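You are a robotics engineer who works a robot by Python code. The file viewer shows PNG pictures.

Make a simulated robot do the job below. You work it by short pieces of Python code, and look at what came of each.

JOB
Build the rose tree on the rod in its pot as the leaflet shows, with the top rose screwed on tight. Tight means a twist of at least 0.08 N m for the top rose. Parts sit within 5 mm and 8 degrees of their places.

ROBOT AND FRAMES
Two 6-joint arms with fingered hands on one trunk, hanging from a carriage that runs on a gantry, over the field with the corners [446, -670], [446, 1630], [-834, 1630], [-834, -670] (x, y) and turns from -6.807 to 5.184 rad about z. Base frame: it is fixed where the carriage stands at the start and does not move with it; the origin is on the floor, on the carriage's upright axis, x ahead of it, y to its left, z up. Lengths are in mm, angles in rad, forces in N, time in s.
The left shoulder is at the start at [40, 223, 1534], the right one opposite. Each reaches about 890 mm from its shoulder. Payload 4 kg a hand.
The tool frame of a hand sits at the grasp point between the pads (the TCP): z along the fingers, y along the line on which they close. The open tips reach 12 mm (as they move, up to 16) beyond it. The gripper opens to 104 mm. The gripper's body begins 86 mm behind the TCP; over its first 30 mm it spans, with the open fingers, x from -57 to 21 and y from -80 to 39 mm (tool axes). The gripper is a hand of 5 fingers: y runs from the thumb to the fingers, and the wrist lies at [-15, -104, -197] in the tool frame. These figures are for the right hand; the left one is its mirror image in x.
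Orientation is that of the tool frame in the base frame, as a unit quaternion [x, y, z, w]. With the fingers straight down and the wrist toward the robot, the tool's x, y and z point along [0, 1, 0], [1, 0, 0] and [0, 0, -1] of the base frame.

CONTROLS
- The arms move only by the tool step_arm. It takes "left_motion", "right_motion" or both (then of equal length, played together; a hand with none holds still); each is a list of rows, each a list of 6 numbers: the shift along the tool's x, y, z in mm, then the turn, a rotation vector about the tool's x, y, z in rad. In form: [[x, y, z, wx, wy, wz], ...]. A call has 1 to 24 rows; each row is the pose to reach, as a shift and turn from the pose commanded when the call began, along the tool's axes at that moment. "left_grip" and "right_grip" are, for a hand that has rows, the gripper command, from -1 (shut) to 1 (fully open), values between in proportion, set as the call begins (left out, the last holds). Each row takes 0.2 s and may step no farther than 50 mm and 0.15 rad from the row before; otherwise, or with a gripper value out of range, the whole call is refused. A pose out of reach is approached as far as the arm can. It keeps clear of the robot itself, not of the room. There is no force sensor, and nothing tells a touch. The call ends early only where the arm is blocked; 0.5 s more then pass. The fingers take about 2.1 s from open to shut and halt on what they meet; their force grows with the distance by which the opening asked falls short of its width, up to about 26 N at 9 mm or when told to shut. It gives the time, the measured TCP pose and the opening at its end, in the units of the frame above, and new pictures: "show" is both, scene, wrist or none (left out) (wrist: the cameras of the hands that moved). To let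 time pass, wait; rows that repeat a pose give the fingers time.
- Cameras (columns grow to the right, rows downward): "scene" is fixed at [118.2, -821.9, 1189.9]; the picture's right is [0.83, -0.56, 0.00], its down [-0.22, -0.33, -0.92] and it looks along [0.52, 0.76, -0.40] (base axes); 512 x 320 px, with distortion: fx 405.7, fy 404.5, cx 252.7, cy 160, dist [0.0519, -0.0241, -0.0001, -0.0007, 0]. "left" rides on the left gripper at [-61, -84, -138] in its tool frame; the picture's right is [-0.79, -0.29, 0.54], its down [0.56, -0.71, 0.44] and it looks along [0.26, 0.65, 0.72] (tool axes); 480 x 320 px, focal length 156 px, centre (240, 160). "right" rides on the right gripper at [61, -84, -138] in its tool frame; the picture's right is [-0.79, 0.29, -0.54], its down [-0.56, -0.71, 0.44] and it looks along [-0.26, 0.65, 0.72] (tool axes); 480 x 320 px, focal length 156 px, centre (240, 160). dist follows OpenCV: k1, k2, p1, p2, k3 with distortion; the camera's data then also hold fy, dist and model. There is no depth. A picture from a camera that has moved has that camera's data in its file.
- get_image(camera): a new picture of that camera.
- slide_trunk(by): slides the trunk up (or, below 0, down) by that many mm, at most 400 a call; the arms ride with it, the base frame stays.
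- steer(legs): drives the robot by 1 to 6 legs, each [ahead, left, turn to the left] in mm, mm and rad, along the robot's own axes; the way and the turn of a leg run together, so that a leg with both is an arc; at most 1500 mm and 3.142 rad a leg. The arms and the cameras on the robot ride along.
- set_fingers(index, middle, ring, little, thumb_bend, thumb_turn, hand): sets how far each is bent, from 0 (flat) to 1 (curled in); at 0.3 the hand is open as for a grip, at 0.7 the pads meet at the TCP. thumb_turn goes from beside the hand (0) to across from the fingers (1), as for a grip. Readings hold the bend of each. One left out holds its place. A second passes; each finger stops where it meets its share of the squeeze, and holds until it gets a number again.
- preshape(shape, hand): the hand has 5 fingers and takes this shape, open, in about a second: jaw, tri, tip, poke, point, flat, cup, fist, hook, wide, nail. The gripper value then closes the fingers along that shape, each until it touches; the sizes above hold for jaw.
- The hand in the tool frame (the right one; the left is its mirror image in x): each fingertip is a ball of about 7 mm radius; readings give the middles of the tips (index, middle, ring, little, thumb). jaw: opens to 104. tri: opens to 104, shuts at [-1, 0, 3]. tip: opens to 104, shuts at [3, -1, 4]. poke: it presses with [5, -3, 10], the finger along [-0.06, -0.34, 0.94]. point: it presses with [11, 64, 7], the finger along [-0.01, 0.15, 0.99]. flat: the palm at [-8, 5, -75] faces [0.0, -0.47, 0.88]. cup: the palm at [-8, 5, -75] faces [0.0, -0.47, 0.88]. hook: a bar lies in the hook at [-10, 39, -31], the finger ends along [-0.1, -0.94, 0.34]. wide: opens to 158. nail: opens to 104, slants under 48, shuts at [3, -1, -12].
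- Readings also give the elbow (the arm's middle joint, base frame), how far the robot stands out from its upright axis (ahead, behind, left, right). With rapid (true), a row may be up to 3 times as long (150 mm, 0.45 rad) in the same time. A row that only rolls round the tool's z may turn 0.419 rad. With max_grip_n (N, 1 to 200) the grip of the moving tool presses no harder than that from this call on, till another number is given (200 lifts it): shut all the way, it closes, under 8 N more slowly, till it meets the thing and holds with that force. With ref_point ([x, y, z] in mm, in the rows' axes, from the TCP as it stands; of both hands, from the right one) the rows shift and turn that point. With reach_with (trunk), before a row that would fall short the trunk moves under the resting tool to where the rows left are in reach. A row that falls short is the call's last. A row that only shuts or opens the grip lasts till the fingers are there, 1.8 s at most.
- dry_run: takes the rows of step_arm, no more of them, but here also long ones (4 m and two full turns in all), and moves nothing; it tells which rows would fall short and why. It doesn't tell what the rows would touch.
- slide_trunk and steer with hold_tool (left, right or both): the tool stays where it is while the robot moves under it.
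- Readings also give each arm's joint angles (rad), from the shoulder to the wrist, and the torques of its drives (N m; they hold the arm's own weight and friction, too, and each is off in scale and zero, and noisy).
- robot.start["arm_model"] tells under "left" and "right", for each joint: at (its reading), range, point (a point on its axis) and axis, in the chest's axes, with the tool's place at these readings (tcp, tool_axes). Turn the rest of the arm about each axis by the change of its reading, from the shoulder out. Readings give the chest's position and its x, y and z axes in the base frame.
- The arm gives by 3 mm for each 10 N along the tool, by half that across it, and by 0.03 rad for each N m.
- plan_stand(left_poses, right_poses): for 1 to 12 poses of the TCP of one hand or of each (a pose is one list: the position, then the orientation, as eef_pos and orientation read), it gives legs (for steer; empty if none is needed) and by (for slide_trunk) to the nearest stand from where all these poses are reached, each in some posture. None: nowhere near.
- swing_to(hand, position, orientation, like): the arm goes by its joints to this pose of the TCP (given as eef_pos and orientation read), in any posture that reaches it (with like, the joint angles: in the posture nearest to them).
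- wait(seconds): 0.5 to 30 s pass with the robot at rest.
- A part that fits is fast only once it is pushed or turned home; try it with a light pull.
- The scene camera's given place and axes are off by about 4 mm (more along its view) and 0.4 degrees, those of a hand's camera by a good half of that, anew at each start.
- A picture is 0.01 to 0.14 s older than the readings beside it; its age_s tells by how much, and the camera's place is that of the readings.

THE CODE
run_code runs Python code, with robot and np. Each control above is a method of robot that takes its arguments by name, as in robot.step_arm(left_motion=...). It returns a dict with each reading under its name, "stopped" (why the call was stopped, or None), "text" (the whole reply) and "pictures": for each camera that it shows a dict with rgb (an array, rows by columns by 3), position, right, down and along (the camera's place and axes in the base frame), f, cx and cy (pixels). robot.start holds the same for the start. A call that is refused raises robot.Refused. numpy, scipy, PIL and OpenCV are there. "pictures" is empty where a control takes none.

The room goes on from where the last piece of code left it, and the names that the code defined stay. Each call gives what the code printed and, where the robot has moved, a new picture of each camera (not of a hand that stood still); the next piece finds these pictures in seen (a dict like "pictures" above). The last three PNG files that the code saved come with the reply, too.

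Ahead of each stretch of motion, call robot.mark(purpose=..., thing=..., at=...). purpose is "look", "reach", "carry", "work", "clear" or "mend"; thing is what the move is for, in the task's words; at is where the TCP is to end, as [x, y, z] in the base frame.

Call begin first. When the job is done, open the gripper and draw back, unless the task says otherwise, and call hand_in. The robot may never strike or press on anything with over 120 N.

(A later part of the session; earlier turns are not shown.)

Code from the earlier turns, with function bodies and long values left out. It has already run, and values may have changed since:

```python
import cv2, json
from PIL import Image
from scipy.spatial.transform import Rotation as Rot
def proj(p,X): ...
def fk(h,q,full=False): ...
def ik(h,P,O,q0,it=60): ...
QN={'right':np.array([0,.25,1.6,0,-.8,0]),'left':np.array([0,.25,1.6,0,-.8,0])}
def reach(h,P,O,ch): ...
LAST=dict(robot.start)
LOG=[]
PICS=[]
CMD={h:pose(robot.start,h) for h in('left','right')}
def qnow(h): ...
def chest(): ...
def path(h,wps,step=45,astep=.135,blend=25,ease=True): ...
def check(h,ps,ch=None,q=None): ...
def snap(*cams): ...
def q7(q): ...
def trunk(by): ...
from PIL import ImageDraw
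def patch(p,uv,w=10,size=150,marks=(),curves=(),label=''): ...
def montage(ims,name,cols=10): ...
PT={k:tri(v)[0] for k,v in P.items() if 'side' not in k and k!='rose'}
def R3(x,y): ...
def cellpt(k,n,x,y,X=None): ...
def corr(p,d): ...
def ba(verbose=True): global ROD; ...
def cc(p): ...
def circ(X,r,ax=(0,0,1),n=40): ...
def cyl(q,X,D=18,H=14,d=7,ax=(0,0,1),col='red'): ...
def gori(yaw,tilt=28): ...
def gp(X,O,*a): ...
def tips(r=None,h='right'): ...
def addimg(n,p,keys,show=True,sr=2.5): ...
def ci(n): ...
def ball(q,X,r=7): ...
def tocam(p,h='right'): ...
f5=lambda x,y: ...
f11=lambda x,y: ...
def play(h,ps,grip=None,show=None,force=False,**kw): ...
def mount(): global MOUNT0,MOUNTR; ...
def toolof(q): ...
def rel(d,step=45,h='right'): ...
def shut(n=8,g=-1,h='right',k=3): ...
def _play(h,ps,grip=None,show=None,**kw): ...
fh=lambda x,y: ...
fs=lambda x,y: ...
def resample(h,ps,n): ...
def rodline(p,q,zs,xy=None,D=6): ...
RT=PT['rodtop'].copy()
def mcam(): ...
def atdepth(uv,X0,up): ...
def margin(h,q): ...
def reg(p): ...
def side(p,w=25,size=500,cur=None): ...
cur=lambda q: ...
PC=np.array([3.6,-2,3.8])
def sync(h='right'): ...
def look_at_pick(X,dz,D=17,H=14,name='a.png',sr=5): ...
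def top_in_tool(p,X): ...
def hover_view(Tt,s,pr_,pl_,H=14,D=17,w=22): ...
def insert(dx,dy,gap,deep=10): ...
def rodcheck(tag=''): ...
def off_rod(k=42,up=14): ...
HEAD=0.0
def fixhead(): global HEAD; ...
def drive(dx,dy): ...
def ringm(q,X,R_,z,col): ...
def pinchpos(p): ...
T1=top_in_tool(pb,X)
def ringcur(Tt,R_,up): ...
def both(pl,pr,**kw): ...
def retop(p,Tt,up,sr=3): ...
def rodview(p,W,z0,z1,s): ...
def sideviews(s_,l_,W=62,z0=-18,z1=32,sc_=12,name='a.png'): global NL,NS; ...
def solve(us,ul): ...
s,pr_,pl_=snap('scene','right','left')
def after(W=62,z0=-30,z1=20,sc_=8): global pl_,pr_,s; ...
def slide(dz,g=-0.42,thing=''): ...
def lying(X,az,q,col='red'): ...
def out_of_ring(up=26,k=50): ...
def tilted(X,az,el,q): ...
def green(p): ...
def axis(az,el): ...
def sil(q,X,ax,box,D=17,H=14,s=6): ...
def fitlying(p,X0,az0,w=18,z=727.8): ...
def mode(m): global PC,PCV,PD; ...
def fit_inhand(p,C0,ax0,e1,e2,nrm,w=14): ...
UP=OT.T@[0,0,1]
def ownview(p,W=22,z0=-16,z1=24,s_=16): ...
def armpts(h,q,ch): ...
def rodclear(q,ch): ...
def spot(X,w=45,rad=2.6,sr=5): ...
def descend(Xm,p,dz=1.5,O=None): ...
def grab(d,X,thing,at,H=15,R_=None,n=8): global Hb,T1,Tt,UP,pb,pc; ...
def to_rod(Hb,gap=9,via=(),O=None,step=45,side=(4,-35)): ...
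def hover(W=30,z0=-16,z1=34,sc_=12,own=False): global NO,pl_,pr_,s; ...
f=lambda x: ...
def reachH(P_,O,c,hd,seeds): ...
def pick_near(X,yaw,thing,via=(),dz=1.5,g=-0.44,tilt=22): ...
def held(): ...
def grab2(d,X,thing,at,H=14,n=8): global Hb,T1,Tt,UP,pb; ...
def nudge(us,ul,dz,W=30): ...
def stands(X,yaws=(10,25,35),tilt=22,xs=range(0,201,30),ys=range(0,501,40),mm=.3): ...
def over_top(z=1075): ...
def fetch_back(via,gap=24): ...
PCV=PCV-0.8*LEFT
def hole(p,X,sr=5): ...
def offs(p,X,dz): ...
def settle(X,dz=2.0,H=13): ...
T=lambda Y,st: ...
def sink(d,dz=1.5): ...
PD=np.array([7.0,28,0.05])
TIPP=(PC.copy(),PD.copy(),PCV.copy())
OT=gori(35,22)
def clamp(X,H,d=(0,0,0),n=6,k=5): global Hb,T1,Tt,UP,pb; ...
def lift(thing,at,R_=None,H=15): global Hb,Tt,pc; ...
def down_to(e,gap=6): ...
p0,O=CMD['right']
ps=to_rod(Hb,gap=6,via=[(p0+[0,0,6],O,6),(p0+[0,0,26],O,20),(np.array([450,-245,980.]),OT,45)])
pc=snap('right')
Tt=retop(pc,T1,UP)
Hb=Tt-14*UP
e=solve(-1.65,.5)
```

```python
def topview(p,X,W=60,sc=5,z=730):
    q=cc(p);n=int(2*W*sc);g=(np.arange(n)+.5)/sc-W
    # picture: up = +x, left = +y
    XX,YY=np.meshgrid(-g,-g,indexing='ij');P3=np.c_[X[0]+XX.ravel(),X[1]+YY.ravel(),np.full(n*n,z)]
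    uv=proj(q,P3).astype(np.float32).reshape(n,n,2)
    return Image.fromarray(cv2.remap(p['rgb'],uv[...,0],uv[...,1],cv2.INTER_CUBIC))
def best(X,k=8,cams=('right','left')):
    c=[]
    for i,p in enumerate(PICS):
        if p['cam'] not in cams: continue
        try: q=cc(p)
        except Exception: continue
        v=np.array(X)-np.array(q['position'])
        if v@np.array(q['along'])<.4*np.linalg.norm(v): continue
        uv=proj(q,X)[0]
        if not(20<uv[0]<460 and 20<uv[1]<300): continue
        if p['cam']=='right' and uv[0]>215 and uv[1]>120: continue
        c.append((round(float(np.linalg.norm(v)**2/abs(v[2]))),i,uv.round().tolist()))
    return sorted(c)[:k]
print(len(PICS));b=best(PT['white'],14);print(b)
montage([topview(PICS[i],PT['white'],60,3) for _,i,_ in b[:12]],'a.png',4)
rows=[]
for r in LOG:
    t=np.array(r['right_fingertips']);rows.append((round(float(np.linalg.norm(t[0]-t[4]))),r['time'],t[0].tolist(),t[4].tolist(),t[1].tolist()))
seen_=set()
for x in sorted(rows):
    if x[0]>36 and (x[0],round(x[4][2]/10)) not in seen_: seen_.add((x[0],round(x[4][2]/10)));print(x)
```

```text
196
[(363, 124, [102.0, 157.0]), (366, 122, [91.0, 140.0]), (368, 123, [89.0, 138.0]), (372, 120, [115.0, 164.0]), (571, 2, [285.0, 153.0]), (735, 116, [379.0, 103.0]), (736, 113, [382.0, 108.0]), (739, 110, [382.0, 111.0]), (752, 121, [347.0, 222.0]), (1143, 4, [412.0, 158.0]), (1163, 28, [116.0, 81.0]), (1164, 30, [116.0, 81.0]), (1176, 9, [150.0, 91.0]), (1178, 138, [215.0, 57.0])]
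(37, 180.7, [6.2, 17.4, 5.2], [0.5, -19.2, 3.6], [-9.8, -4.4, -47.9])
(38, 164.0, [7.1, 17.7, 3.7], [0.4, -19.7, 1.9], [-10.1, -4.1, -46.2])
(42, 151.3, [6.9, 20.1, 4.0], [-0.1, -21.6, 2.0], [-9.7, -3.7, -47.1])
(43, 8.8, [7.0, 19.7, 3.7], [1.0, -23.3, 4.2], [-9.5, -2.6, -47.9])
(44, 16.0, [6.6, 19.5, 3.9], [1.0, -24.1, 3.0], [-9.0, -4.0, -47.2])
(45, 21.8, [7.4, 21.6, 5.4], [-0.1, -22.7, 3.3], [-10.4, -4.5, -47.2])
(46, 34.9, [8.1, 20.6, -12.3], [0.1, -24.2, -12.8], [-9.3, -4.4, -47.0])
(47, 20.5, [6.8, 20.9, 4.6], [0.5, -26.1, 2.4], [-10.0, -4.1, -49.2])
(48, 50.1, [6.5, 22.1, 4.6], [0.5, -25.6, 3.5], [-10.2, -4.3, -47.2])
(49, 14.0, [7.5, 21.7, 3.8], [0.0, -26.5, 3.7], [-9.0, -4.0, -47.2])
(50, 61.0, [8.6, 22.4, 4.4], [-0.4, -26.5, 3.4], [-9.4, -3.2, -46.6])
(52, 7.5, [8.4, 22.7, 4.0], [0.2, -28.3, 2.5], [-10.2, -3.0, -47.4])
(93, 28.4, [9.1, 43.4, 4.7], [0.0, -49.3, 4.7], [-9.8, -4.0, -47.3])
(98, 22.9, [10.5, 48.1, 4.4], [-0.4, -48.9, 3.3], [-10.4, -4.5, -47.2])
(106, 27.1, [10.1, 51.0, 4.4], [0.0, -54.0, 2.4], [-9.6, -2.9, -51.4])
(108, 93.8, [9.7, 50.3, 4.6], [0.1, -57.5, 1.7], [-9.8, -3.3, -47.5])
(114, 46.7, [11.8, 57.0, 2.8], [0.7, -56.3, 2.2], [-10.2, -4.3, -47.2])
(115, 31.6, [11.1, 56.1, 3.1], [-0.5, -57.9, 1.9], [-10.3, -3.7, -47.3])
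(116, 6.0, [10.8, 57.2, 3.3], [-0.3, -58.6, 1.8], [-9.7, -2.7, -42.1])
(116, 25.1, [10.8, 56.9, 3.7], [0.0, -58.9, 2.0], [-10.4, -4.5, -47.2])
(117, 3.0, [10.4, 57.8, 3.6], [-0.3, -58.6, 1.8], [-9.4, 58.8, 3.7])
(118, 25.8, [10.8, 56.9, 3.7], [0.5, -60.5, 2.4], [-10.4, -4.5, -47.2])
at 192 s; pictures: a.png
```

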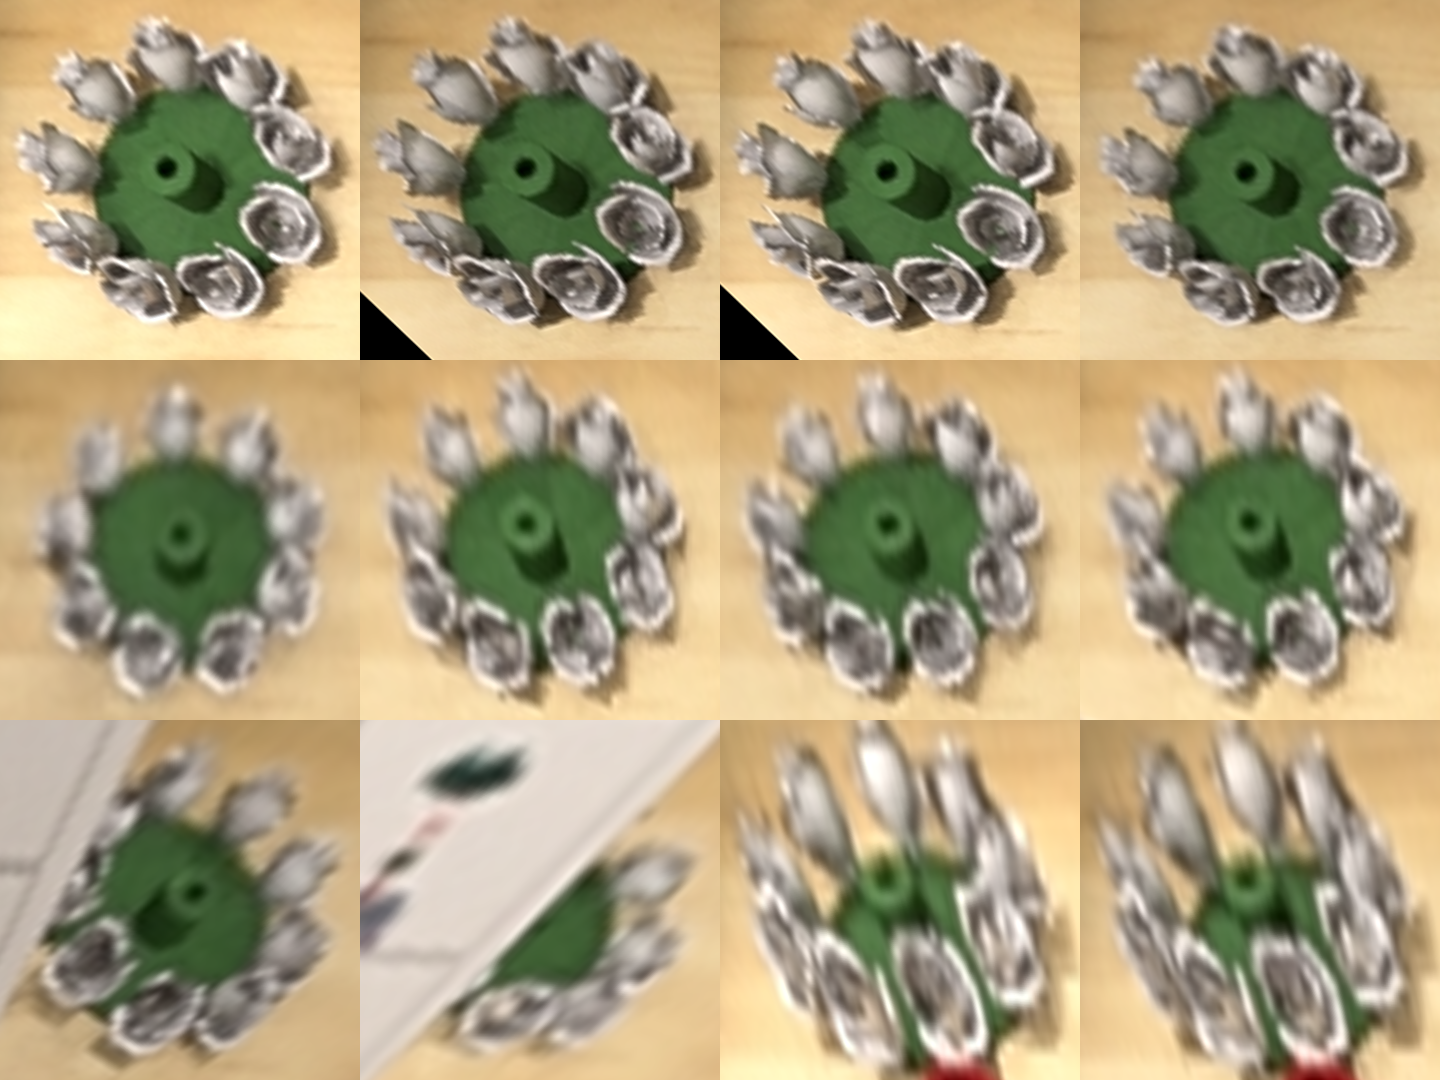

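```python
def wide(dist):
    "pinch geometry of the tip shape at this distance of the tip middles"
    global PC,PD,PCV
    f=(dist-28)/(93-28);PC=np.array([3.6+1.1*f,-2-.8*f,3.8]);PD=np.array([7+2.3*f,dist,.05+1.15*f]);PCV=PC+(TIPP[2]-TIPP[0])
def notch(C,R,n,a,z=729.5):
    "index in the notch at angle a, thumb in the one opposite (or the one before it, for odd n)"
    h=R*np.sin(np.pi/n);r=R*np.cos(np.pi/n)+np.sqrt(17**2-h*h);b=a-180 if n%2==0 else a-180+180/n
    u=lambda t:np.array([np.cos(np.radians(t)),np.sin(np.radians(t)),0]);A=r*u(a);B=r*u(b);d=A-B
    return np.r_[C[:2],z]+(A+B)/2,float(np.degrees(np.arctan2(d[1],d[0]))),float(np.linalg.norm(d)),(A+B)/2
Xw,yw,dw,off=notch(PT['white'],38.8,9,23.6);print(Xw,yw,dw,off)
OT0=OT.copy();O_now=CMD['right'][1].copy();d_now=O_now@PD
wide(dw);Ow=gori(yw,15)
res=[]
for cx in range(180,301,20):
    for cy in range(-200,41,20):
        ch=np.array([cx,cy,1409.]);m_,q_=reach('right',Xw-Ow@PC,Ow,ch)
        if m_>.2: res.append((round(np.hypot(cx,cy)),cx,cy,round(float(m_),2),round(float(rodclear(q_,ch)))))
print(sorted([r for r in res if r[4]>125])[:12])
for y in (35,40,45,50,55):
    O=gori(y,15);print(y,[round(float(reach('right',RT+[0,0,z]-O@PC,O,chest())[0]),2) for z in(35,17,0,-140)])
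```

```text
[ 804.61 -154.79  729.5 ] 33.599999999999994 92.7400796298391 [ 4.52 -6.81  0.  ]
[]
35 [0.17, 0.22, 0.26, 0.31]
40 [0.14, 0.19, 0.24, 0.34]
45 [0.12, 0.16, 0.21, 0.37]
50 [0.09, 0.14, 0.18, 0.38]
55 [0.06, 0.1, 0.14, 0.4]
at 192 s; pictures: none, as the robot has not moved
```

```python
print(QN, [ (j['range']) for j in robot.start['arm_model']['right']['joints']] if 'joints' in robot.start['arm_model']['right'] else robot.start['arm_model']['right'])
for cy in range(-200,161,40):
    print(cy,[ (lambda mq:(round(float(mq[0]),2),round(float(rodclear(mq[1],np.array([cx,cy,1409.]))))))(reach('right',Xw-Ow@PC,Ow,np.array([cx,cy,1409.]))) for cx in range(200,421,40)])
```

```text
{'right': array([ 0.  ,  0.25,  1.6 ,  0.  , -0.8 ,  0.  ]), 'left': array([ 0.  ,  0.25,  1.6 ,  0.  , -0.8 ,  0.  ])} {'at': [-0.53896, 0.24295, 0.0, 2.07153, 0.11798, -0.88, 0.1501], 'range': [[-1.15192, 2.96706], [-0.40143, 2.56563], [0.0, 0.0], [0.03491, 2.51327], [-2.86234, 2.86234], [-2.00713, 2.00713], [-3.00197, 3.00197]], 'point': [[40.0, -152.3, 0.0], [40.0, -223.0, 0.0], [-11.4, -247.8, -86.0], [-105.5, -305.8, -302.2], [-8.2, -300.8, -336.7], [207.7, -338.4, -341.7], [240.8, -338.4, -385.6]], 'axis': [[0.0, -1.0, 0.0], [-0.8582, 0.0, 0.5133], [0.0, 0.0, 0.0], [0.1235, -0.9706, 0.2065], [0.992, 0.1155, -0.0504], [0.1197, -0.9887, 0.09], [0.6017, 0.0001, -0.7987]], 'slides': [False, False, False, False, False, False, False], 'tcp': [312.1, -323.3, -538.9], 'tool_axes': [[-0.0003, 1.0, 0.0], [1.0, 0.0003, -0.0001], [-0.0001, 0.0, -1.0]]}
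-200 [(-1.0, 201), (-1.0, 205), (-1.0, 199), (-0.34, 164), (-0.4, 147), (-1.0, 143)]
-160 [(-1.0, 189), (-1.0, 196), (-0.15, 177), (-0.22, 140), (-0.28, 127), (-0.33, 118)]
-120 [(-1.0, 136), (-1.0, 189), (-0.04, 144), (-0.09, 121), (-0.13, 109), (-0.18, 102)]
-80 [(-1.0, 122), (-1.0, 118), (0.08, 124), (0.05, 104), (0.02, 95), (-0.01, 89)]
-40 [(-1.0, 109), (-1.0, 176), (0.22, 109), (0.2, 91), (0.18, 83), (0.16, 78)]
0 [(-1.0, 98), (-1.0, 103), (0.36, 99), (0.35, 79), (0.34, 72), (0.33, 69)]
40 [(-1.0, 89), (-1.0, 91), (0.41, 94), (0.5, 70), (0.5, 62), (0.51, 61)]
80 [(-1.0, 82), (-1.0, 85), (0.31, 102), (0.65, 65), (0.67, 55), (0.69, 54)]
120 [(-1.0, 76), (-1.0, 78), (-1.0, 90), (0.6, 68), (0.82, 51), (0.83, 49)]
160 [(-1.0, 74), (-1.0, 66), (-1.0, 166), (0.46, 85), (0.74, 58), (0.83, 50)]
at 192 s; pictures: none, as the robot has not moved
```

```python
for cy in range(-80,-9,10):
    print(cy,[ (lambda mq:(round(float(mq[0]),2),round(float(rodclear(mq[1],np.array([cx,cy,1409.])))),round(float(mq[1][2]),2)))(reach('right',Xw-Ow@PC,Ow,np.array([cx,cy,1409.]))) for cx in range(260,311,10)])
print([ (r['time'],r['chest position']) for r in LOG if abs(r['chest position'][0])>100][::6])
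```

```text
-80 [(-1.0, 156, 0.32), (0.1, 135, 0.52), (0.08, 124, 0.64), (0.08, 117, 0.73), (0.07, 112, 0.81), (0.06, 108, 0.87)]
-70 [(-1.0, 153, 0.33), (0.13, 130, 0.54), (0.12, 120, 0.66), (0.11, 113, 0.75), (0.1, 108, 0.82), (0.09, 104, 0.89)]
-60 [(0.05, 156, 0.29), (0.16, 126, 0.55), (0.15, 116, 0.67), (0.14, 109, 0.76), (0.14, 104, 0.83), (0.13, 100, 0.9)]
-50 [(0.06, 153, 0.3), (0.19, 122, 0.56), (0.19, 112, 0.68), (0.18, 106, 0.76), (0.17, 101, 0.84), (0.16, 97, 0.9)]
-40 [(0.1, 146, 0.33), (0.23, 119, 0.57), (0.22, 109, 0.68), (0.21, 102, 0.77), (0.21, 97, 0.84), (0.2, 94, 0.91)]
-30 [(0.1, 143, 0.34), (0.26, 116, 0.58), (0.25, 106, 0.69), (0.25, 99, 0.77), (0.24, 94, 0.85), (0.24, 91, 0.91)]
-20 [(0.1, 142, 0.33), (0.29, 114, 0.58), (0.29, 103, 0.69), (0.28, 96, 0.78), (0.28, 91, 0.85), (0.27, 88, 0.91)]
-10 [(0.07, 143, 0.31), (0.33, 111, 0.58), (0.32, 101, 0.69), (0.32, 94, 0.78), (0.31, 89, 0.85), (0.31, 85, 0.92)]
[(115.3, [229.7, -18.0, 1409.5])]
at 192 s; pictures: none, as the robot has not moved
```

```python
def over_top(z=1075,g=-0.44,k=28,O1=None,up=26):
    sync();p0,O=CMD['right'];d=O@PD;d/=np.linalg.norm(d);n=np.cross(d,[0,0,1])
    return play('right',path('right',[(p0+[0,0,up],O,26),(p0+n*k+[0,0,up+34],O,42),(np.r_[(p0+n*k)[:2],z],O if O1 is None else O1,45)]),grip=g,max_grip_n=20)
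robot.mark(purpose='reach',thing='white ring',at=Xw.tolist())
over_top(1072,g=0.85,O1=Ow,up=16)
ch=chest();drive(280-ch[0],-60-ch[1])
def clearance(ps):
    q_=qnow('right');ch=chest();out=[]
    for P_,O_ in ps:
        q_,e=ik('right',P_-ch,O_,q_);out.append((round(float(margin('right',q_)),2),round(float(rodclear(q_,ch)))))
    return out
ps=path('right',[(Xw+[0,0,110]-Ow@PC,Ow,45),(Xw+[0,0,42]-Ow@PC,Ow,30)]);print(clearance(ps));print(LAST['right_fingertips'])
```

```text
right t 193.6 at [ 497.5 -178.5 1074.2] err [ 3.   -0.21  2.2 ] [ 2.  9. -4.] w 94.4
steer 195.8 [277.9, -56.6, -0.021] [277.8, -59.9, 1408.9] -0.0162 [772.3, -242.8, 1074.2]
[(0.31, 139), (0.24, 127), (0.17, 114), (0.11, 104), (0.08, 96), (0.06, 92), (0.09, 94), (0.11, 99)]
[[10.2, 53.6, 4.7], [-9.8, -4.3, -47.1], [-26.8, -7.0, -55.3], [-41.6, -10.3, -61.2], [-0.2, -55.8, 2.1]]
at 196 s; pictures: scene, right, left
```

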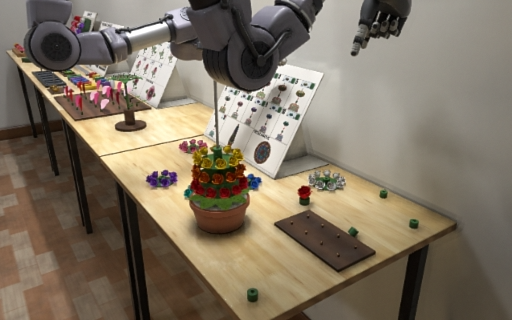

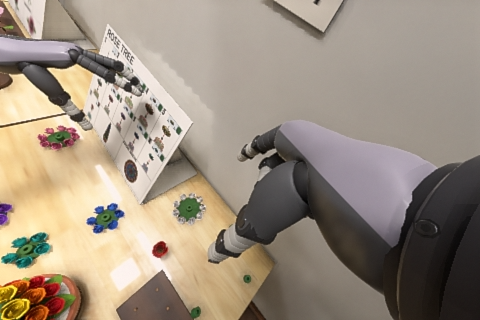

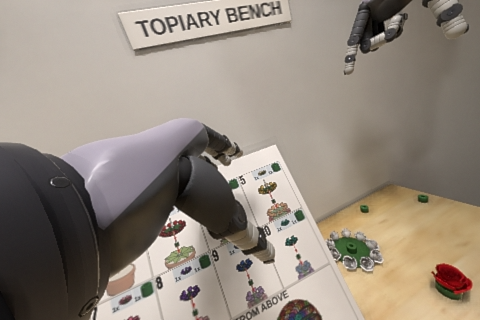

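```python
def clr(q_,ch):
    Rz=Rot.from_euler('z',HEAD).as_matrix()
    pts=fk('right',q_,True)[2]@Rz.T+ch;out=[]
    for seg in (pts[2][None],np.linspace(pts[3],pts[4],12)):
        z=np.clip(seg[:,2],780,RT[2]);out.append(round(float(np.sqrt(((seg[:,:2]-RT[:2])**2).sum(1)+(seg[:,2]-z)**2).min())))
    return out,pts[2].round().tolist()
def clearance(ps,ch=None,q_=None):
    q_=qnow('right') if q_ is None else q_;ch=chest() if ch is None else ch;Rz=Rot.from_euler('z',HEAD).as_matrix()
    for P_,O_ in ps:
        q_,e=ik('right',Rz.T@(P_-ch),Rz.T@O_,q_);print(P_.round(),round(float(margin('right',q_)),2) if e<1 else -1,*clr(q_,ch))
print(LAST['right_elbow'] if 'right_elbow' in LAST else [k for k in LAST.keys()])
T=lambda Y,st:(np.array(Y)-Ow@PC,Ow,st)
ps=path('right',[T(Xw+[5,-85,150],45),T(Xw+[0,-50,70],45),T(Xw+[0,0,38],35),T(Xw,20)]);clearance(ps)
```

```text
[450.4, -295.5, 1092.0]
[ 782. -243. 1031.] 0.32 [151, 168] [437.0, -289.0, 1086.0]
[ 792. -243.  987.] 0.4 [152, 160] [431.0, -288.0, 1084.0]
[ 801. -243.  943.] 0.4 [152, 155] [431.0, -288.0, 1084.0]
[ 811. -243.  900.] 0.4 [151, 153] [437.0, -288.0, 1086.0]
[ 813. -233.  858.] 0.35 [143, 144] [442.0, -280.0, 1088.0]
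[ 811. -215.  817.] 0.28 [132, 130] [447.0, -269.0, 1091.0]
[ 810. -190.  790.] 0.2 [119, 116] [456.0, -254.0, 1095.0]
[ 810. -161.  771.] 0.1 [107, 103] [466.0, -238.0, 1102.0]
[ 810. -158.  752.] 0.11 [112, 110] [480.0, -240.0, 1109.0]
[ 810. -158.  732.] 0.13 [125, 124] [503.0, -244.0, 1122.0]
at 196 s; pictures: none, as the robot has not moved
```

```python
sync()
ps=path('right',[T(Xw+[5,-85,150],45),T(Xw+[0,-45,55],42),T(Xw+[0,0,27],28)])
r=play('right',ps);print(r['right_joint torques'],r['chest position'])
p=snap('right');print(pinchpos(p),Xw)
def ringtop(p,C,W=70,sc=6,z=730,R=None,n=0,ph=0):
    im=topview(p,C,W,sc,z);d=ImageDraw.Draw(im);f=lambda X:(W*sc-(X[1]-C[1])*sc,W*sc-(X[0]-C[0])*sc)
    for k in range(n):
        t=np.radians(ph+360*k/n);x,y=f(C[:2]+R*np.array([np.cos(t),np.sin(t)]));d.ellipse([x-10*sc,y-10*sc,x+10*sc,y+10*sc],outline='red')
    Pe,Oe=toolof(cc(p));c=Pe+Oe@PCV;a=Oe@PD/2
    for X in(c+a,c-a):
        x,y=f(X);d.ellipse([x-7*sc,y-7*sc,x+7*sc,y+7*sc],outline='cyan')
    return im
Cw=hole(p,PT['white']);print(Cw)
ringtop(p,Cw,R=38.8,n=9,ph=3.6).save('a.png')
```

```text
right t 198.2 at [ 805.  -156.6  757.5] err [-4.69  1.74 -1.43] [ 2. 14. -4.] w 94.2
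[13.29, -2.11, 0.09, 6.64, -0.12, 0.24, 0.04] [278.0, -60.0, 1408.9]
[ 802.7  -154.12  755.43] [ 804.61 -154.79  729.5 ]
[ 801.92 -146.33  734.48]
at 198 s; pictures: scene, right, a.png
```

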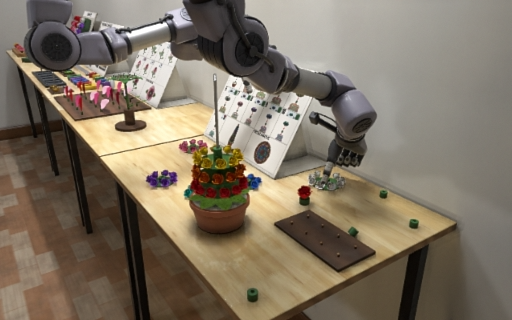

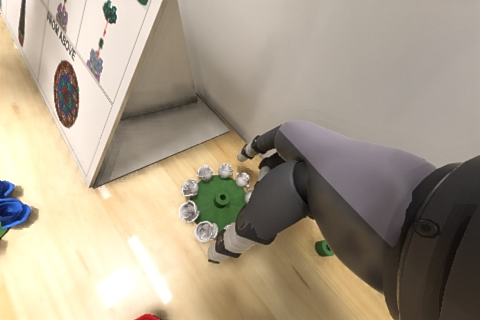

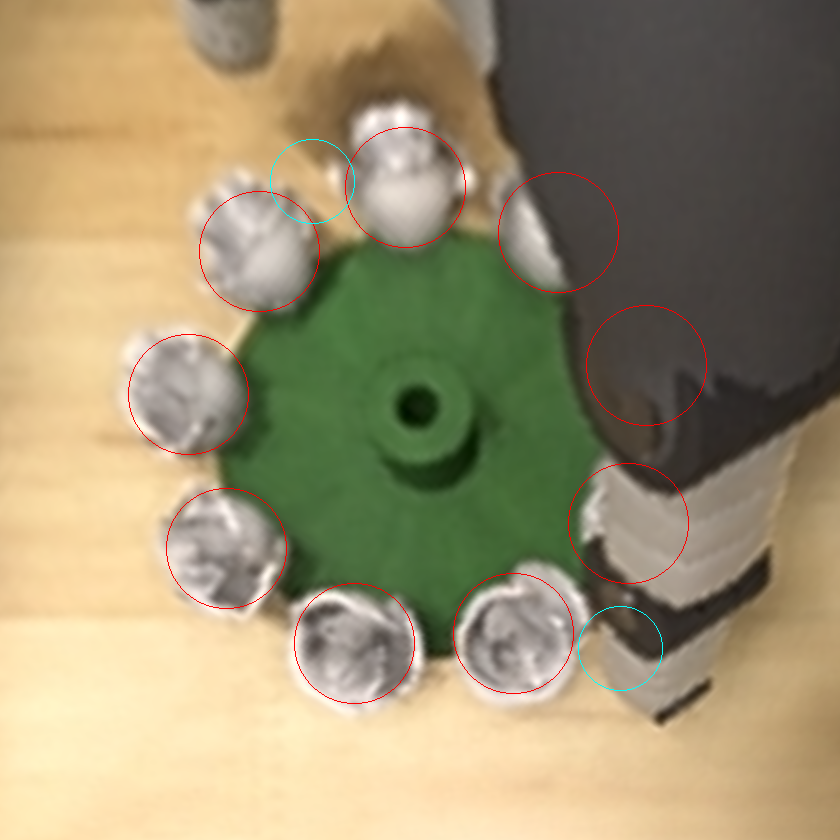

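```python
tg=np.r_[Cw[:2],730.3]+off;d=tg-pinchpos(p);print(d)
p0,O=CMD['right'];r=play('right',path('right',[(p0+[d[0],d[1],-10],O,10),(p0+d,O,8)]));print(r['right_joint torques'])
p=snap('right');Cw=hole(p,Cw);print(Cw,pinchpos(p),np.r_[Cw[:2],730.3]+off-pinchpos(p))
ringtop(p,Cw,R=38.8,n=9,ph=3.6).save('a.png');print(tips())
```

```text
[  3.75   0.98 -25.13]
right t 199.3 at [ 810.1 -156.8  731.5] err [-3.34  0.57 -2.29] [ 2. 14. -4.] w 94.2
[14.35, -2.26, -0.01, 5.86, -0.22, 0.14, 0.07]
[ 801.45 -147.21  734.48] [ 807.14 -155.76  731.78] [-1.17  1.74 -1.48]
[[ 852.36 -122.11  728.37]
 [ 760.49 -182.42  730.79]]
at 199 s; pictures: scene, right, a.png
```

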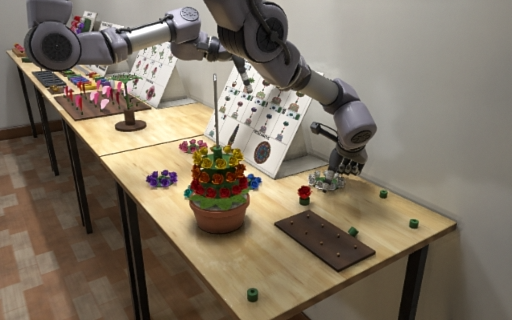

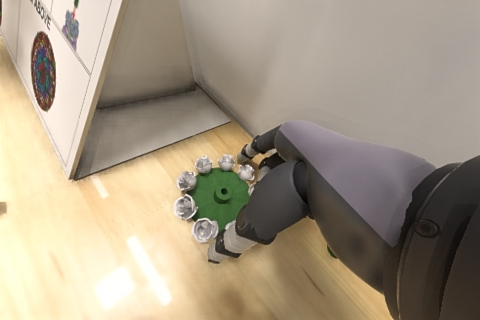

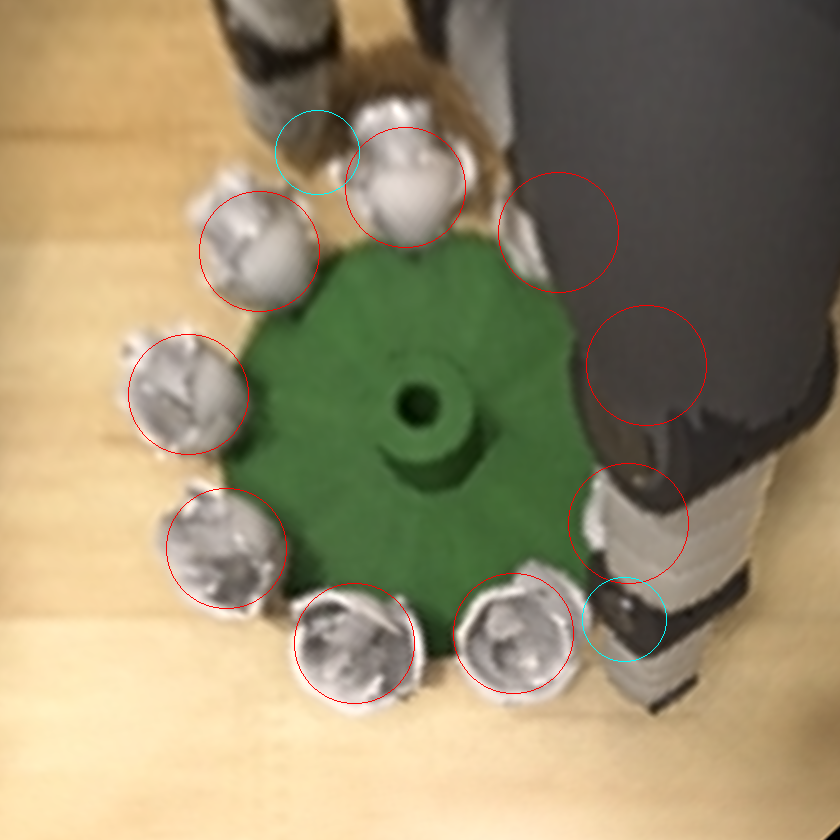

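```python
p0,O=CMD['right'];r=play('right',[(p0+[-.8,1.3,-1.2],O)]*5,grip=-1,max_grip_n=6)
t=np.array(r['right_fingertips']);print(t[0],t[4],np.linalg.norm(t[0]-t[4]),r['right_joint torques'])
pb=snap('right');Cw=hole(pb,Cw);print(Cw,pinchpos(pb),np.r_[Cw[:2],730.3]+off-pinchpos(pb))
UP=CMD['right'][1].T@[0,0,1];T1=top_in_tool(pb,Cw);print(T1)
ringtop(pb,Cw,R=38.8,n=9,ph=3.6).save('a.png')
s=snap('scene');patch(s,proj(cc(s),Cw)[0],32,640).save('b.png')
```

```text
right t 200.7 at [ 809.1 -156.6  731.2] err [-3.54 -0.53 -1.39] [ 2. 14. -4.] w 80.2
[10.3 46.3  3.8] [ -0.9 -48.1   2.8] 95.06734455111283 [14.59, -2.53, 0.08, 5.79, -0.15, 0.19, 0.01]
[ 803.89 -146.11  734.48] [ 806.72 -154.    729.19] [1.7  1.08 1.11]
[12.46 -0.24  0.17]
at 201 s; pictures: scene, right, a.png, b.png
```

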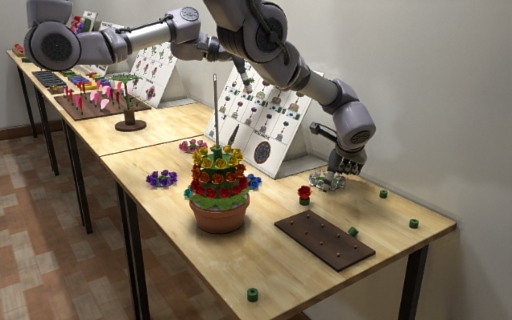

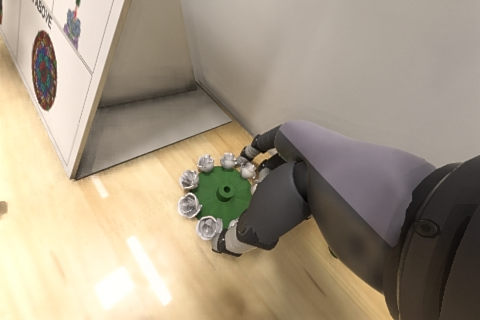

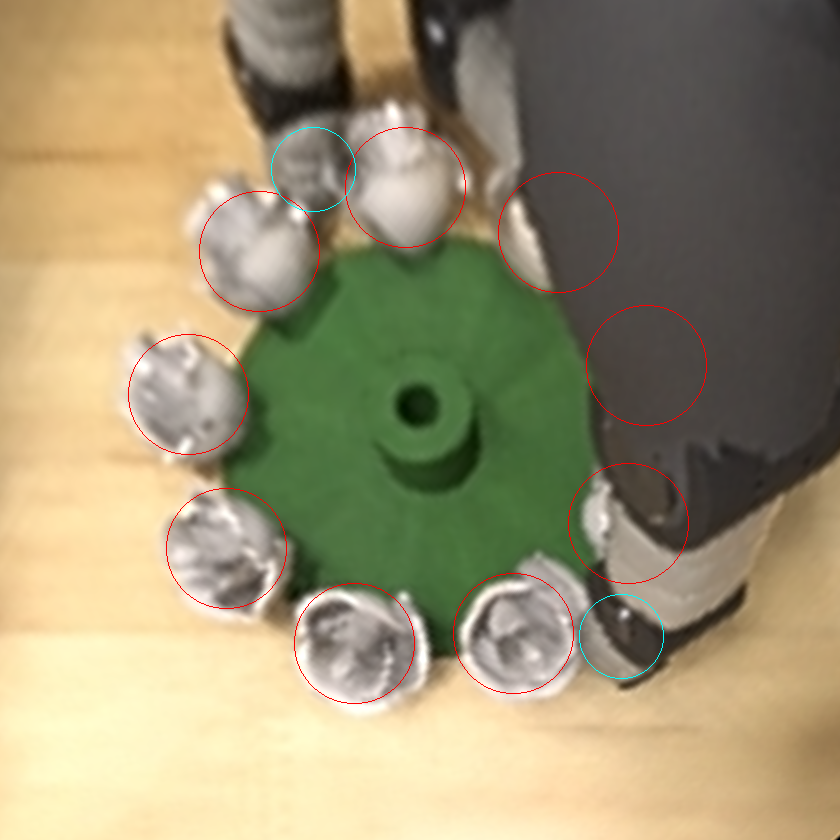

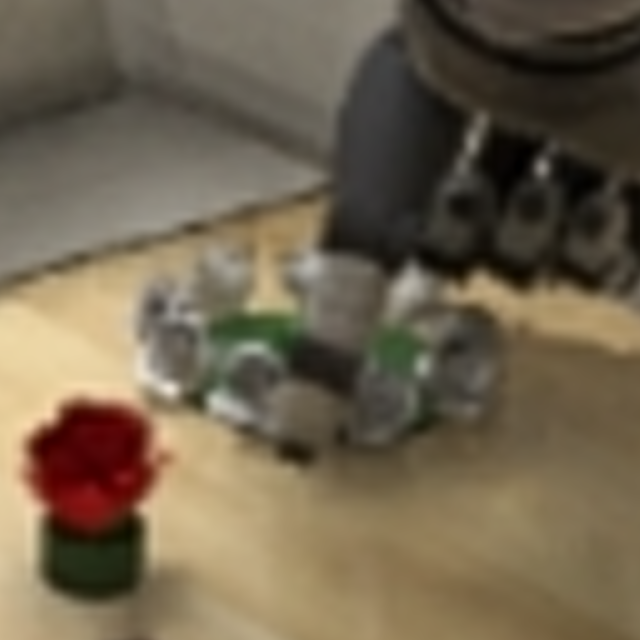

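```python
robot.mark(purpose='carry',thing='white ring',at=(RT+[0,0,20]).tolist())
p0,O=CMD['right'];r=play('right',[(p0+[0,-y,z],O) for y,z in((0,5),(1,13),(5,26))]);pc=snap('right');held();Tt=retop(pc,T1,UP);Hb=Tt-15*UP;print(Tt,Tt-T1)
def ringhand(p,Tt,UP,R,n,ph,W=62,sc=5.5):
    "picture rectified on the ring's rose plane, in the hand's frame"
    a=PD-UP*(PD@UP);a/=np.linalg.norm(a);l=np.cross(UP,a);m=int(2*W*sc);g=(np.arange(m)+.5)/sc-W
    A,L=np.meshgrid(-g,-g,indexing='ij');P3=Tt-4.5*UP+A.reshape(-1,1)*a+L.reshape(-1,1)*l
    uv=proj(mcam(),P3).astype(np.float32).reshape(m,m,2);im=Image.fromarray(cv2.remap(p['rgb'],uv[...,0],uv[...,1],cv2.INTER_CUBIC));d=ImageDraw.Draw(im)
    for k in range(n):
        t=np.radians(ph+360*k/n);x,y=(W-R*np.sin(t))*sc,(W-R*np.cos(t))*sc;d.ellipse([x-10*sc,y-10*sc,x+10*sc,y+10*sc],outline='red')
    return im
montage([ringhand(x,T1,UP,38.8,9,10) for x in(pb,pc)],'a.png')
s=snap('scene');patch(s,proj(cc(s),Cw+[0,-5,26])[0],32,640).save('b.png')
```

```text
right t 201.8 at [ 809.1 -160.   756. ] err [-3.54  1.07 -2.59] [ 2. 14. -4.] w 81.0
tips apart 94.6
[12.82  0.21  0.26] [0.36 0.45 0.09]
at 202 s; pictures: scene, right, a.png, b.png
```

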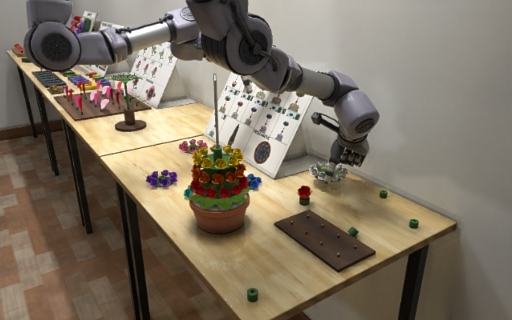

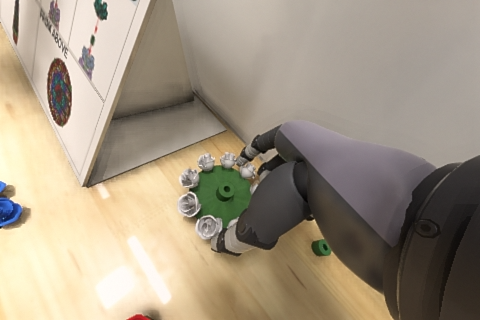

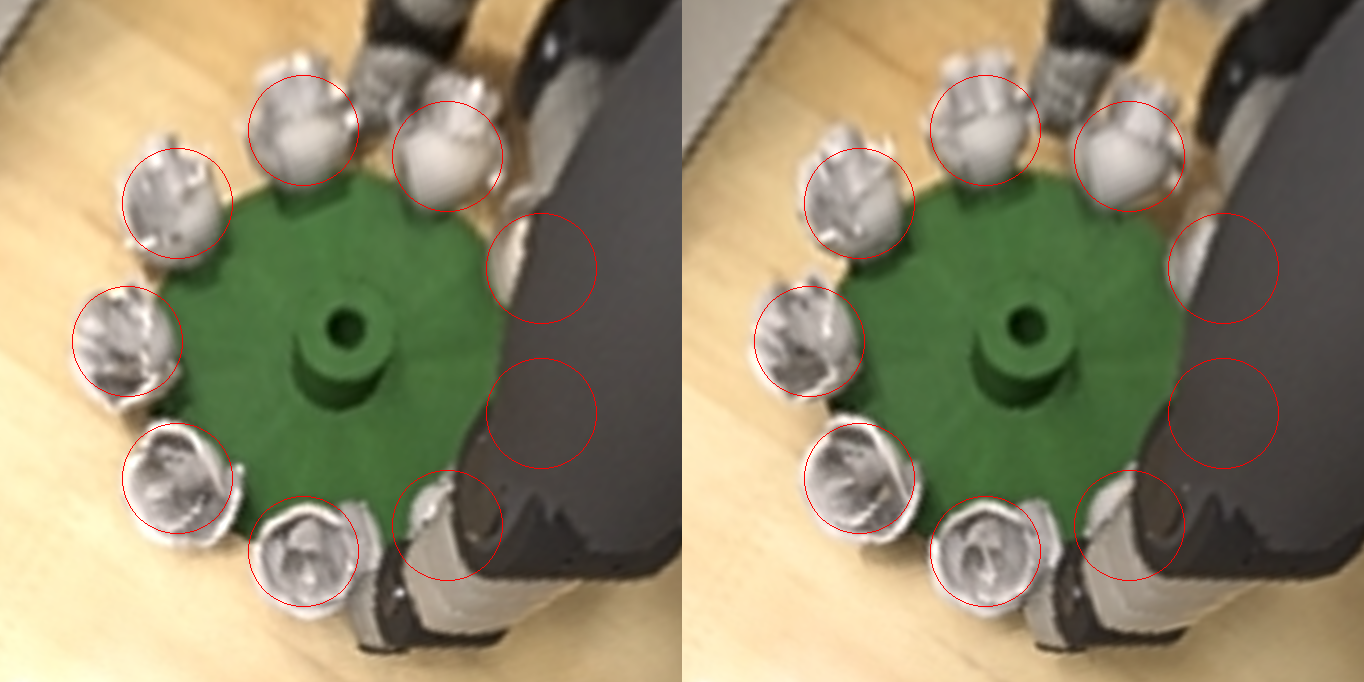

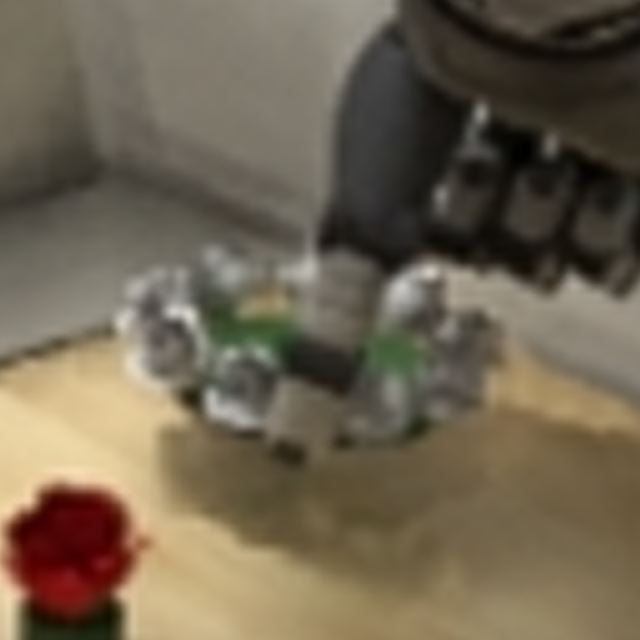

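```python
OT=gori(35,15);RB=np.array([1.8,1.2,0])
p0,O=CMD['right'];via=[(p0+[0,-40,30],O,35),(p0+[0,-80,125],O,45)]
e=fetch_back(via,gap=24)
hover(62,-16,52,8)
```

```text
right t 204.0 at [ 770.1 -223.3 1073.3] err [ 0.91 -0.63 -1.16] [ 2.  8. -7.] w 81.7
tips apart 94.4
steer 206.2 [2.9, -3.1, -0.006] [-2.2, 0.2, 1409.5] -0.0051 [489.9, -157.9, 1073.5]
tips apart 94.4
hole - tip [ 0.03  4.98 22.79]
own [-0.36  3.89 22.43]
reading [ 0.42  6.07 23.14]
centre px 496 px/mm 8 tip row 416
at 206 s; pictures: scene, right, left, a.png
```

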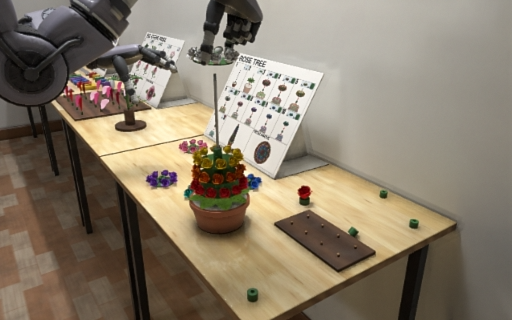

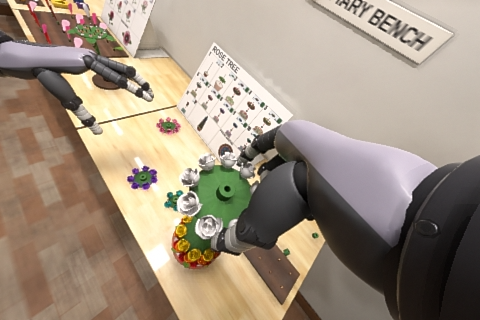

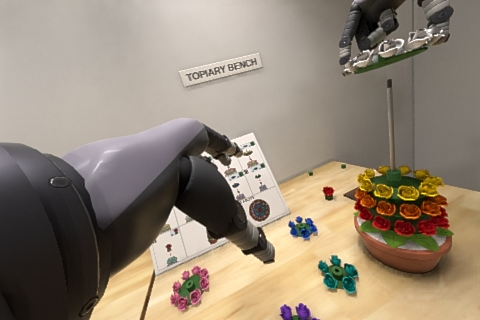

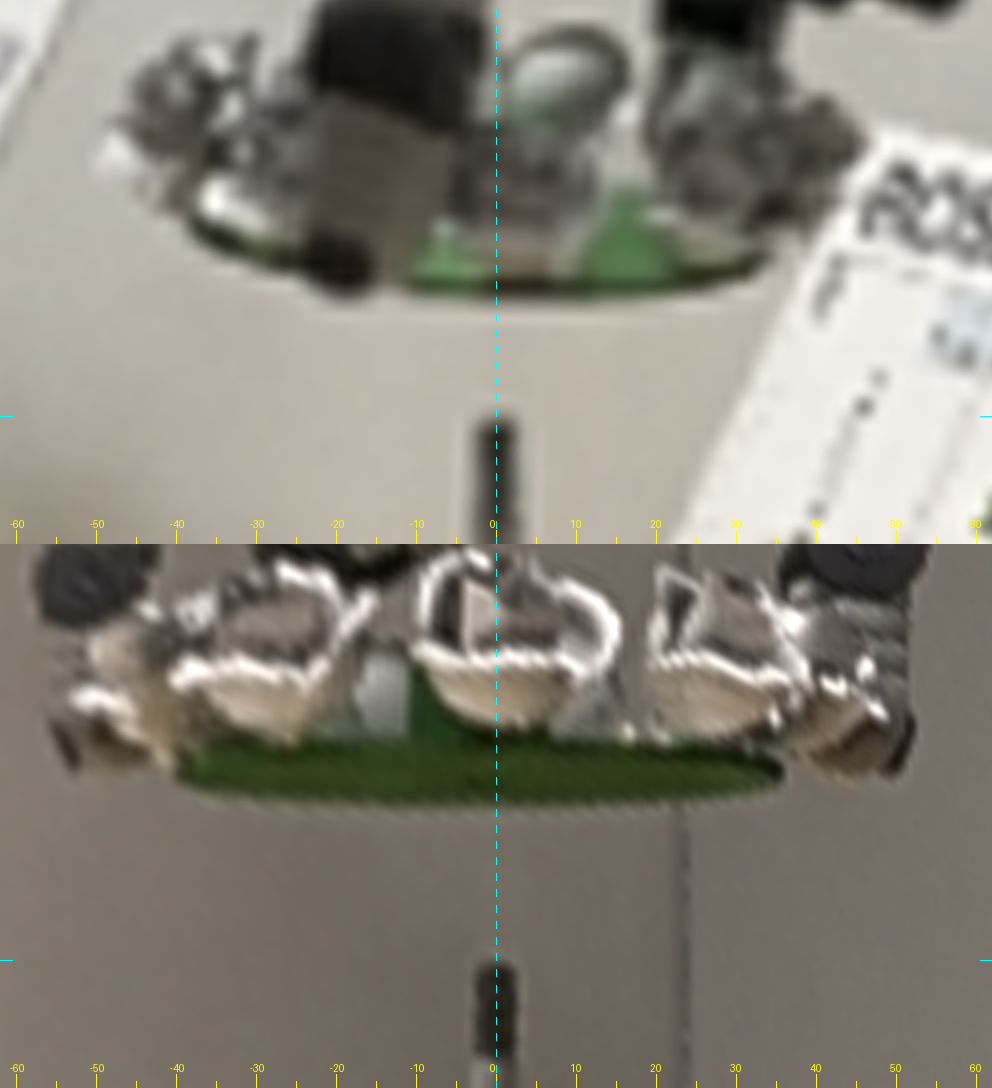

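```python
print(cc(s)['position'],cc(pl_)['position'],NS,NL)
```

```text
[ 117.43 -819.82 1186.5 ] [ 307.1   133.63 1050.64] [ 0.88 -0.48] [-0.85 -0.52]
at 206 s; pictures: none, as the robot has not moved
```

```python
from scipy.optimize import least_squares
from scipy.ndimage import gaussian_filter1d
def touz(c,X):
    v=(RT-c)[:2];Ld=np.linalg.norm(v);a0=np.arctan2(v[1],v[0]);w=X-c;a=np.arctan2(w[:,1],w[:,0])
    return (a0-a)*Ld,c[2]+w[:,2]*Ld/np.linalg.norm(w[:,:2],axis=1)-RT[2]
def rawview(p,W,z0,z1,s):
    q=reg(p);c=q['position'];v=(RT-c)[:2];Ld=np.linalg.norm(v);a0=np.arctan2(v[1],v[0])
    u=(np.arange(int(2*W*s))+.5)/s-W;z=z1-(np.arange(int((z1-z0)*s))+.5)/s;U,Z=np.meshgrid(u,z);a=a0-U/Ld
    X=np.stack([c[0]+Ld*np.cos(a),c[1]+Ld*np.sin(a),RT[2]+Z],-1);uv=proj(q,X.reshape(-1,3)).reshape(*U.shape,2).astype(np.float32)
    return cv2.remap(p['rgb'],uv[...,0],uv[...,1],cv2.INTER_CUBIC).astype(float),u,z,np.array(c)
def drawdisc(x,Rd,W=62,z0=-16,z1=52,sc=8,ends=()):
    ims=[]
    for p in(s,pl_):
        im,_=rodview(p,W,z0,z1,sc);c=np.array(reg(p)['position']);d=ImageDraw.Draw(im);ax=np.array([x[3],x[4],1.]);ax/=np.linalg.norm(ax)
        for h,r_,col in((0,Rd,'red'),(0,3.7,'red'),(15.3,8.5,'yellow')):
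            u,z=touz(c,circ(RT+x[:3]+h*ax,r_,ax,90));d.line([((a+W)*sc,(z1-b)*sc) for a,b in zip(u,z)],fill=col)
        ims.append(im)
    montage(ims,'a.png',1)
def discfit(x0,Rd,cols,ends=(),fixR=False):
    "cols: for scene and left, the u of clean outline; ends: (view, side, u)"
    obs=[]
    for p,us in zip((s,pl_),cols):
        im,u,z,c=rawview(p,62,-6,52,8);g=im[...,[0,2]].mean(2);ax=np.array([x0[3],x0[4],1.])
        mu,mz=touz(c,circ(RT+x0[:3],Rd,ax,400));pts=[]
        for u_ in us:
            zz=mz[np.abs(mu-u_)<1.2].min();col=gaussian_filter1d(g[:,np.abs(u-u_)<.9].mean(1),3,order=1);w=np.where(np.abs(z-zz)<3.5)[0];pts.append((u_,z[w[np.argmax(col[w])]]))
        obs.append((c,np.array(pts)))
    def res(x):
        out=[];R_=Rd if fixR else x[5]
        for k,(c,pts) in enumerate(obs):
            mu,mz=touz(c,circ(RT+x[:3],R_,[x[3],x[4],1.],721)[:-1]);i,j=np.argmin(mu),np.argmax(mu);mu,mz=np.roll(mu,-i),np.roll(mz,-i);j=(j-i)%720
            A=np.interp(pts[:,0],mu[:j+1],mz[:j+1]);B=np.interp(pts[:,0],mu[j:][::-1],mz[j:][::-1]);out+=list((np.minimum(A,B)-pts[:,1])/.25)
            for v,sd,ue in ends:
                if v==k: out.append(((mu.min() if sd<0 else mu.max())-ue)/.3)
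        return np.array(out+[(x[5]-Rd)/1.,x[3]/.15,x[4]/.15])
    f=least_squares(res,np.r_[x0[:5],Rd],loss='soft_l1');sd=np.sqrt(np.diag(np.linalg.inv(f.jac.T@f.jac)))
    print('centre',f.x[:3],'tilt deg',np.degrees(f.x[3:5]),'R',f.x[5].round(2),'sd',sd,'rms',np.sqrt((f.fun**2).mean()).round(2));drawdisc(f.x,Rd if fixR else f.x[5]);return f.x
x=discfit(np.array([-.5,4,23.5,0,-.05]),37.3,[list(range(-36,-25,2))+list(range(-11,33,2)),range(-36,33,2)],[(1,-1,-40.1),(1,1,36.0),(0,-1,-39.5)])
```

```text
centre [ 0.37  2.82 21.97] tilt deg [ 1.43 -2.81] R 38.01 sd [0.41 0.42 0.15 0.   0.   0.28] rms 0.63
at 206 s; pictures: a.png
```

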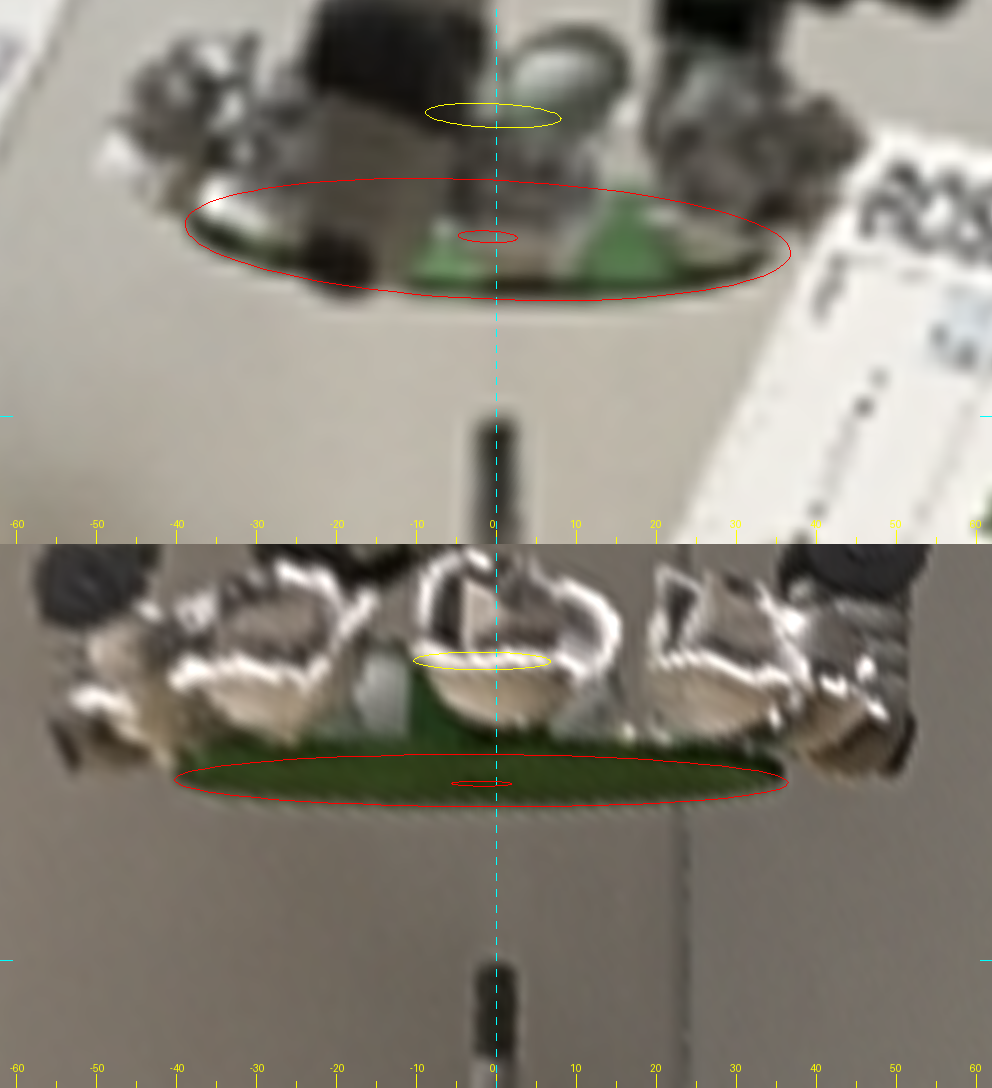

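```python
def place(x,gap,k=.5):
    "move the held part, measured as x, to gap above the tip, taking out k of its tilt"
    p0,O=CMD['right'];Rr=Rot.from_rotvec(k*np.cross([x[3],x[4],1.],[0,0,1.])).as_matrix();O1=Rr@O
    p1=p0+O@Hb-O1@Hb-np.array(x[:3])+[0,0,gap];dz=p0[2]-p1[2]
    w=[(p1+[0,0,min(8,dz*.5)],O1,10),(p1,O1,8)]
    return play('right',path('right',w))
place(x,6);hover(62,-16,40,8)
x=discfit(np.array([0,0,6,x[3]/2,x[4]/2]),38,[list(range(-34,-24,2))+list(range(-10,-4,2))+list(range(6,34,2)),list(range(-34,-4,2))+list(range(6,35,2))],fixR=True)
```

```text
right t 207.1 at [ 491.7 -162.1 1058. ] err [ 2.32 -1.67  0.13] [-2. 10. -6.] w 81.8
own [2.4  0.9  8.62]
reading [2.38 1.53 7.25]
centre px 496 px/mm 8 tip row 320
centre [0. 0. 6.] tilt deg [ 0.84 -0.71] R 38.0 sd [1.99 0.76 0.42 0.01 0.01 1.  ] rms 1.71
at 207 s; pictures: scene, right, a.png
```

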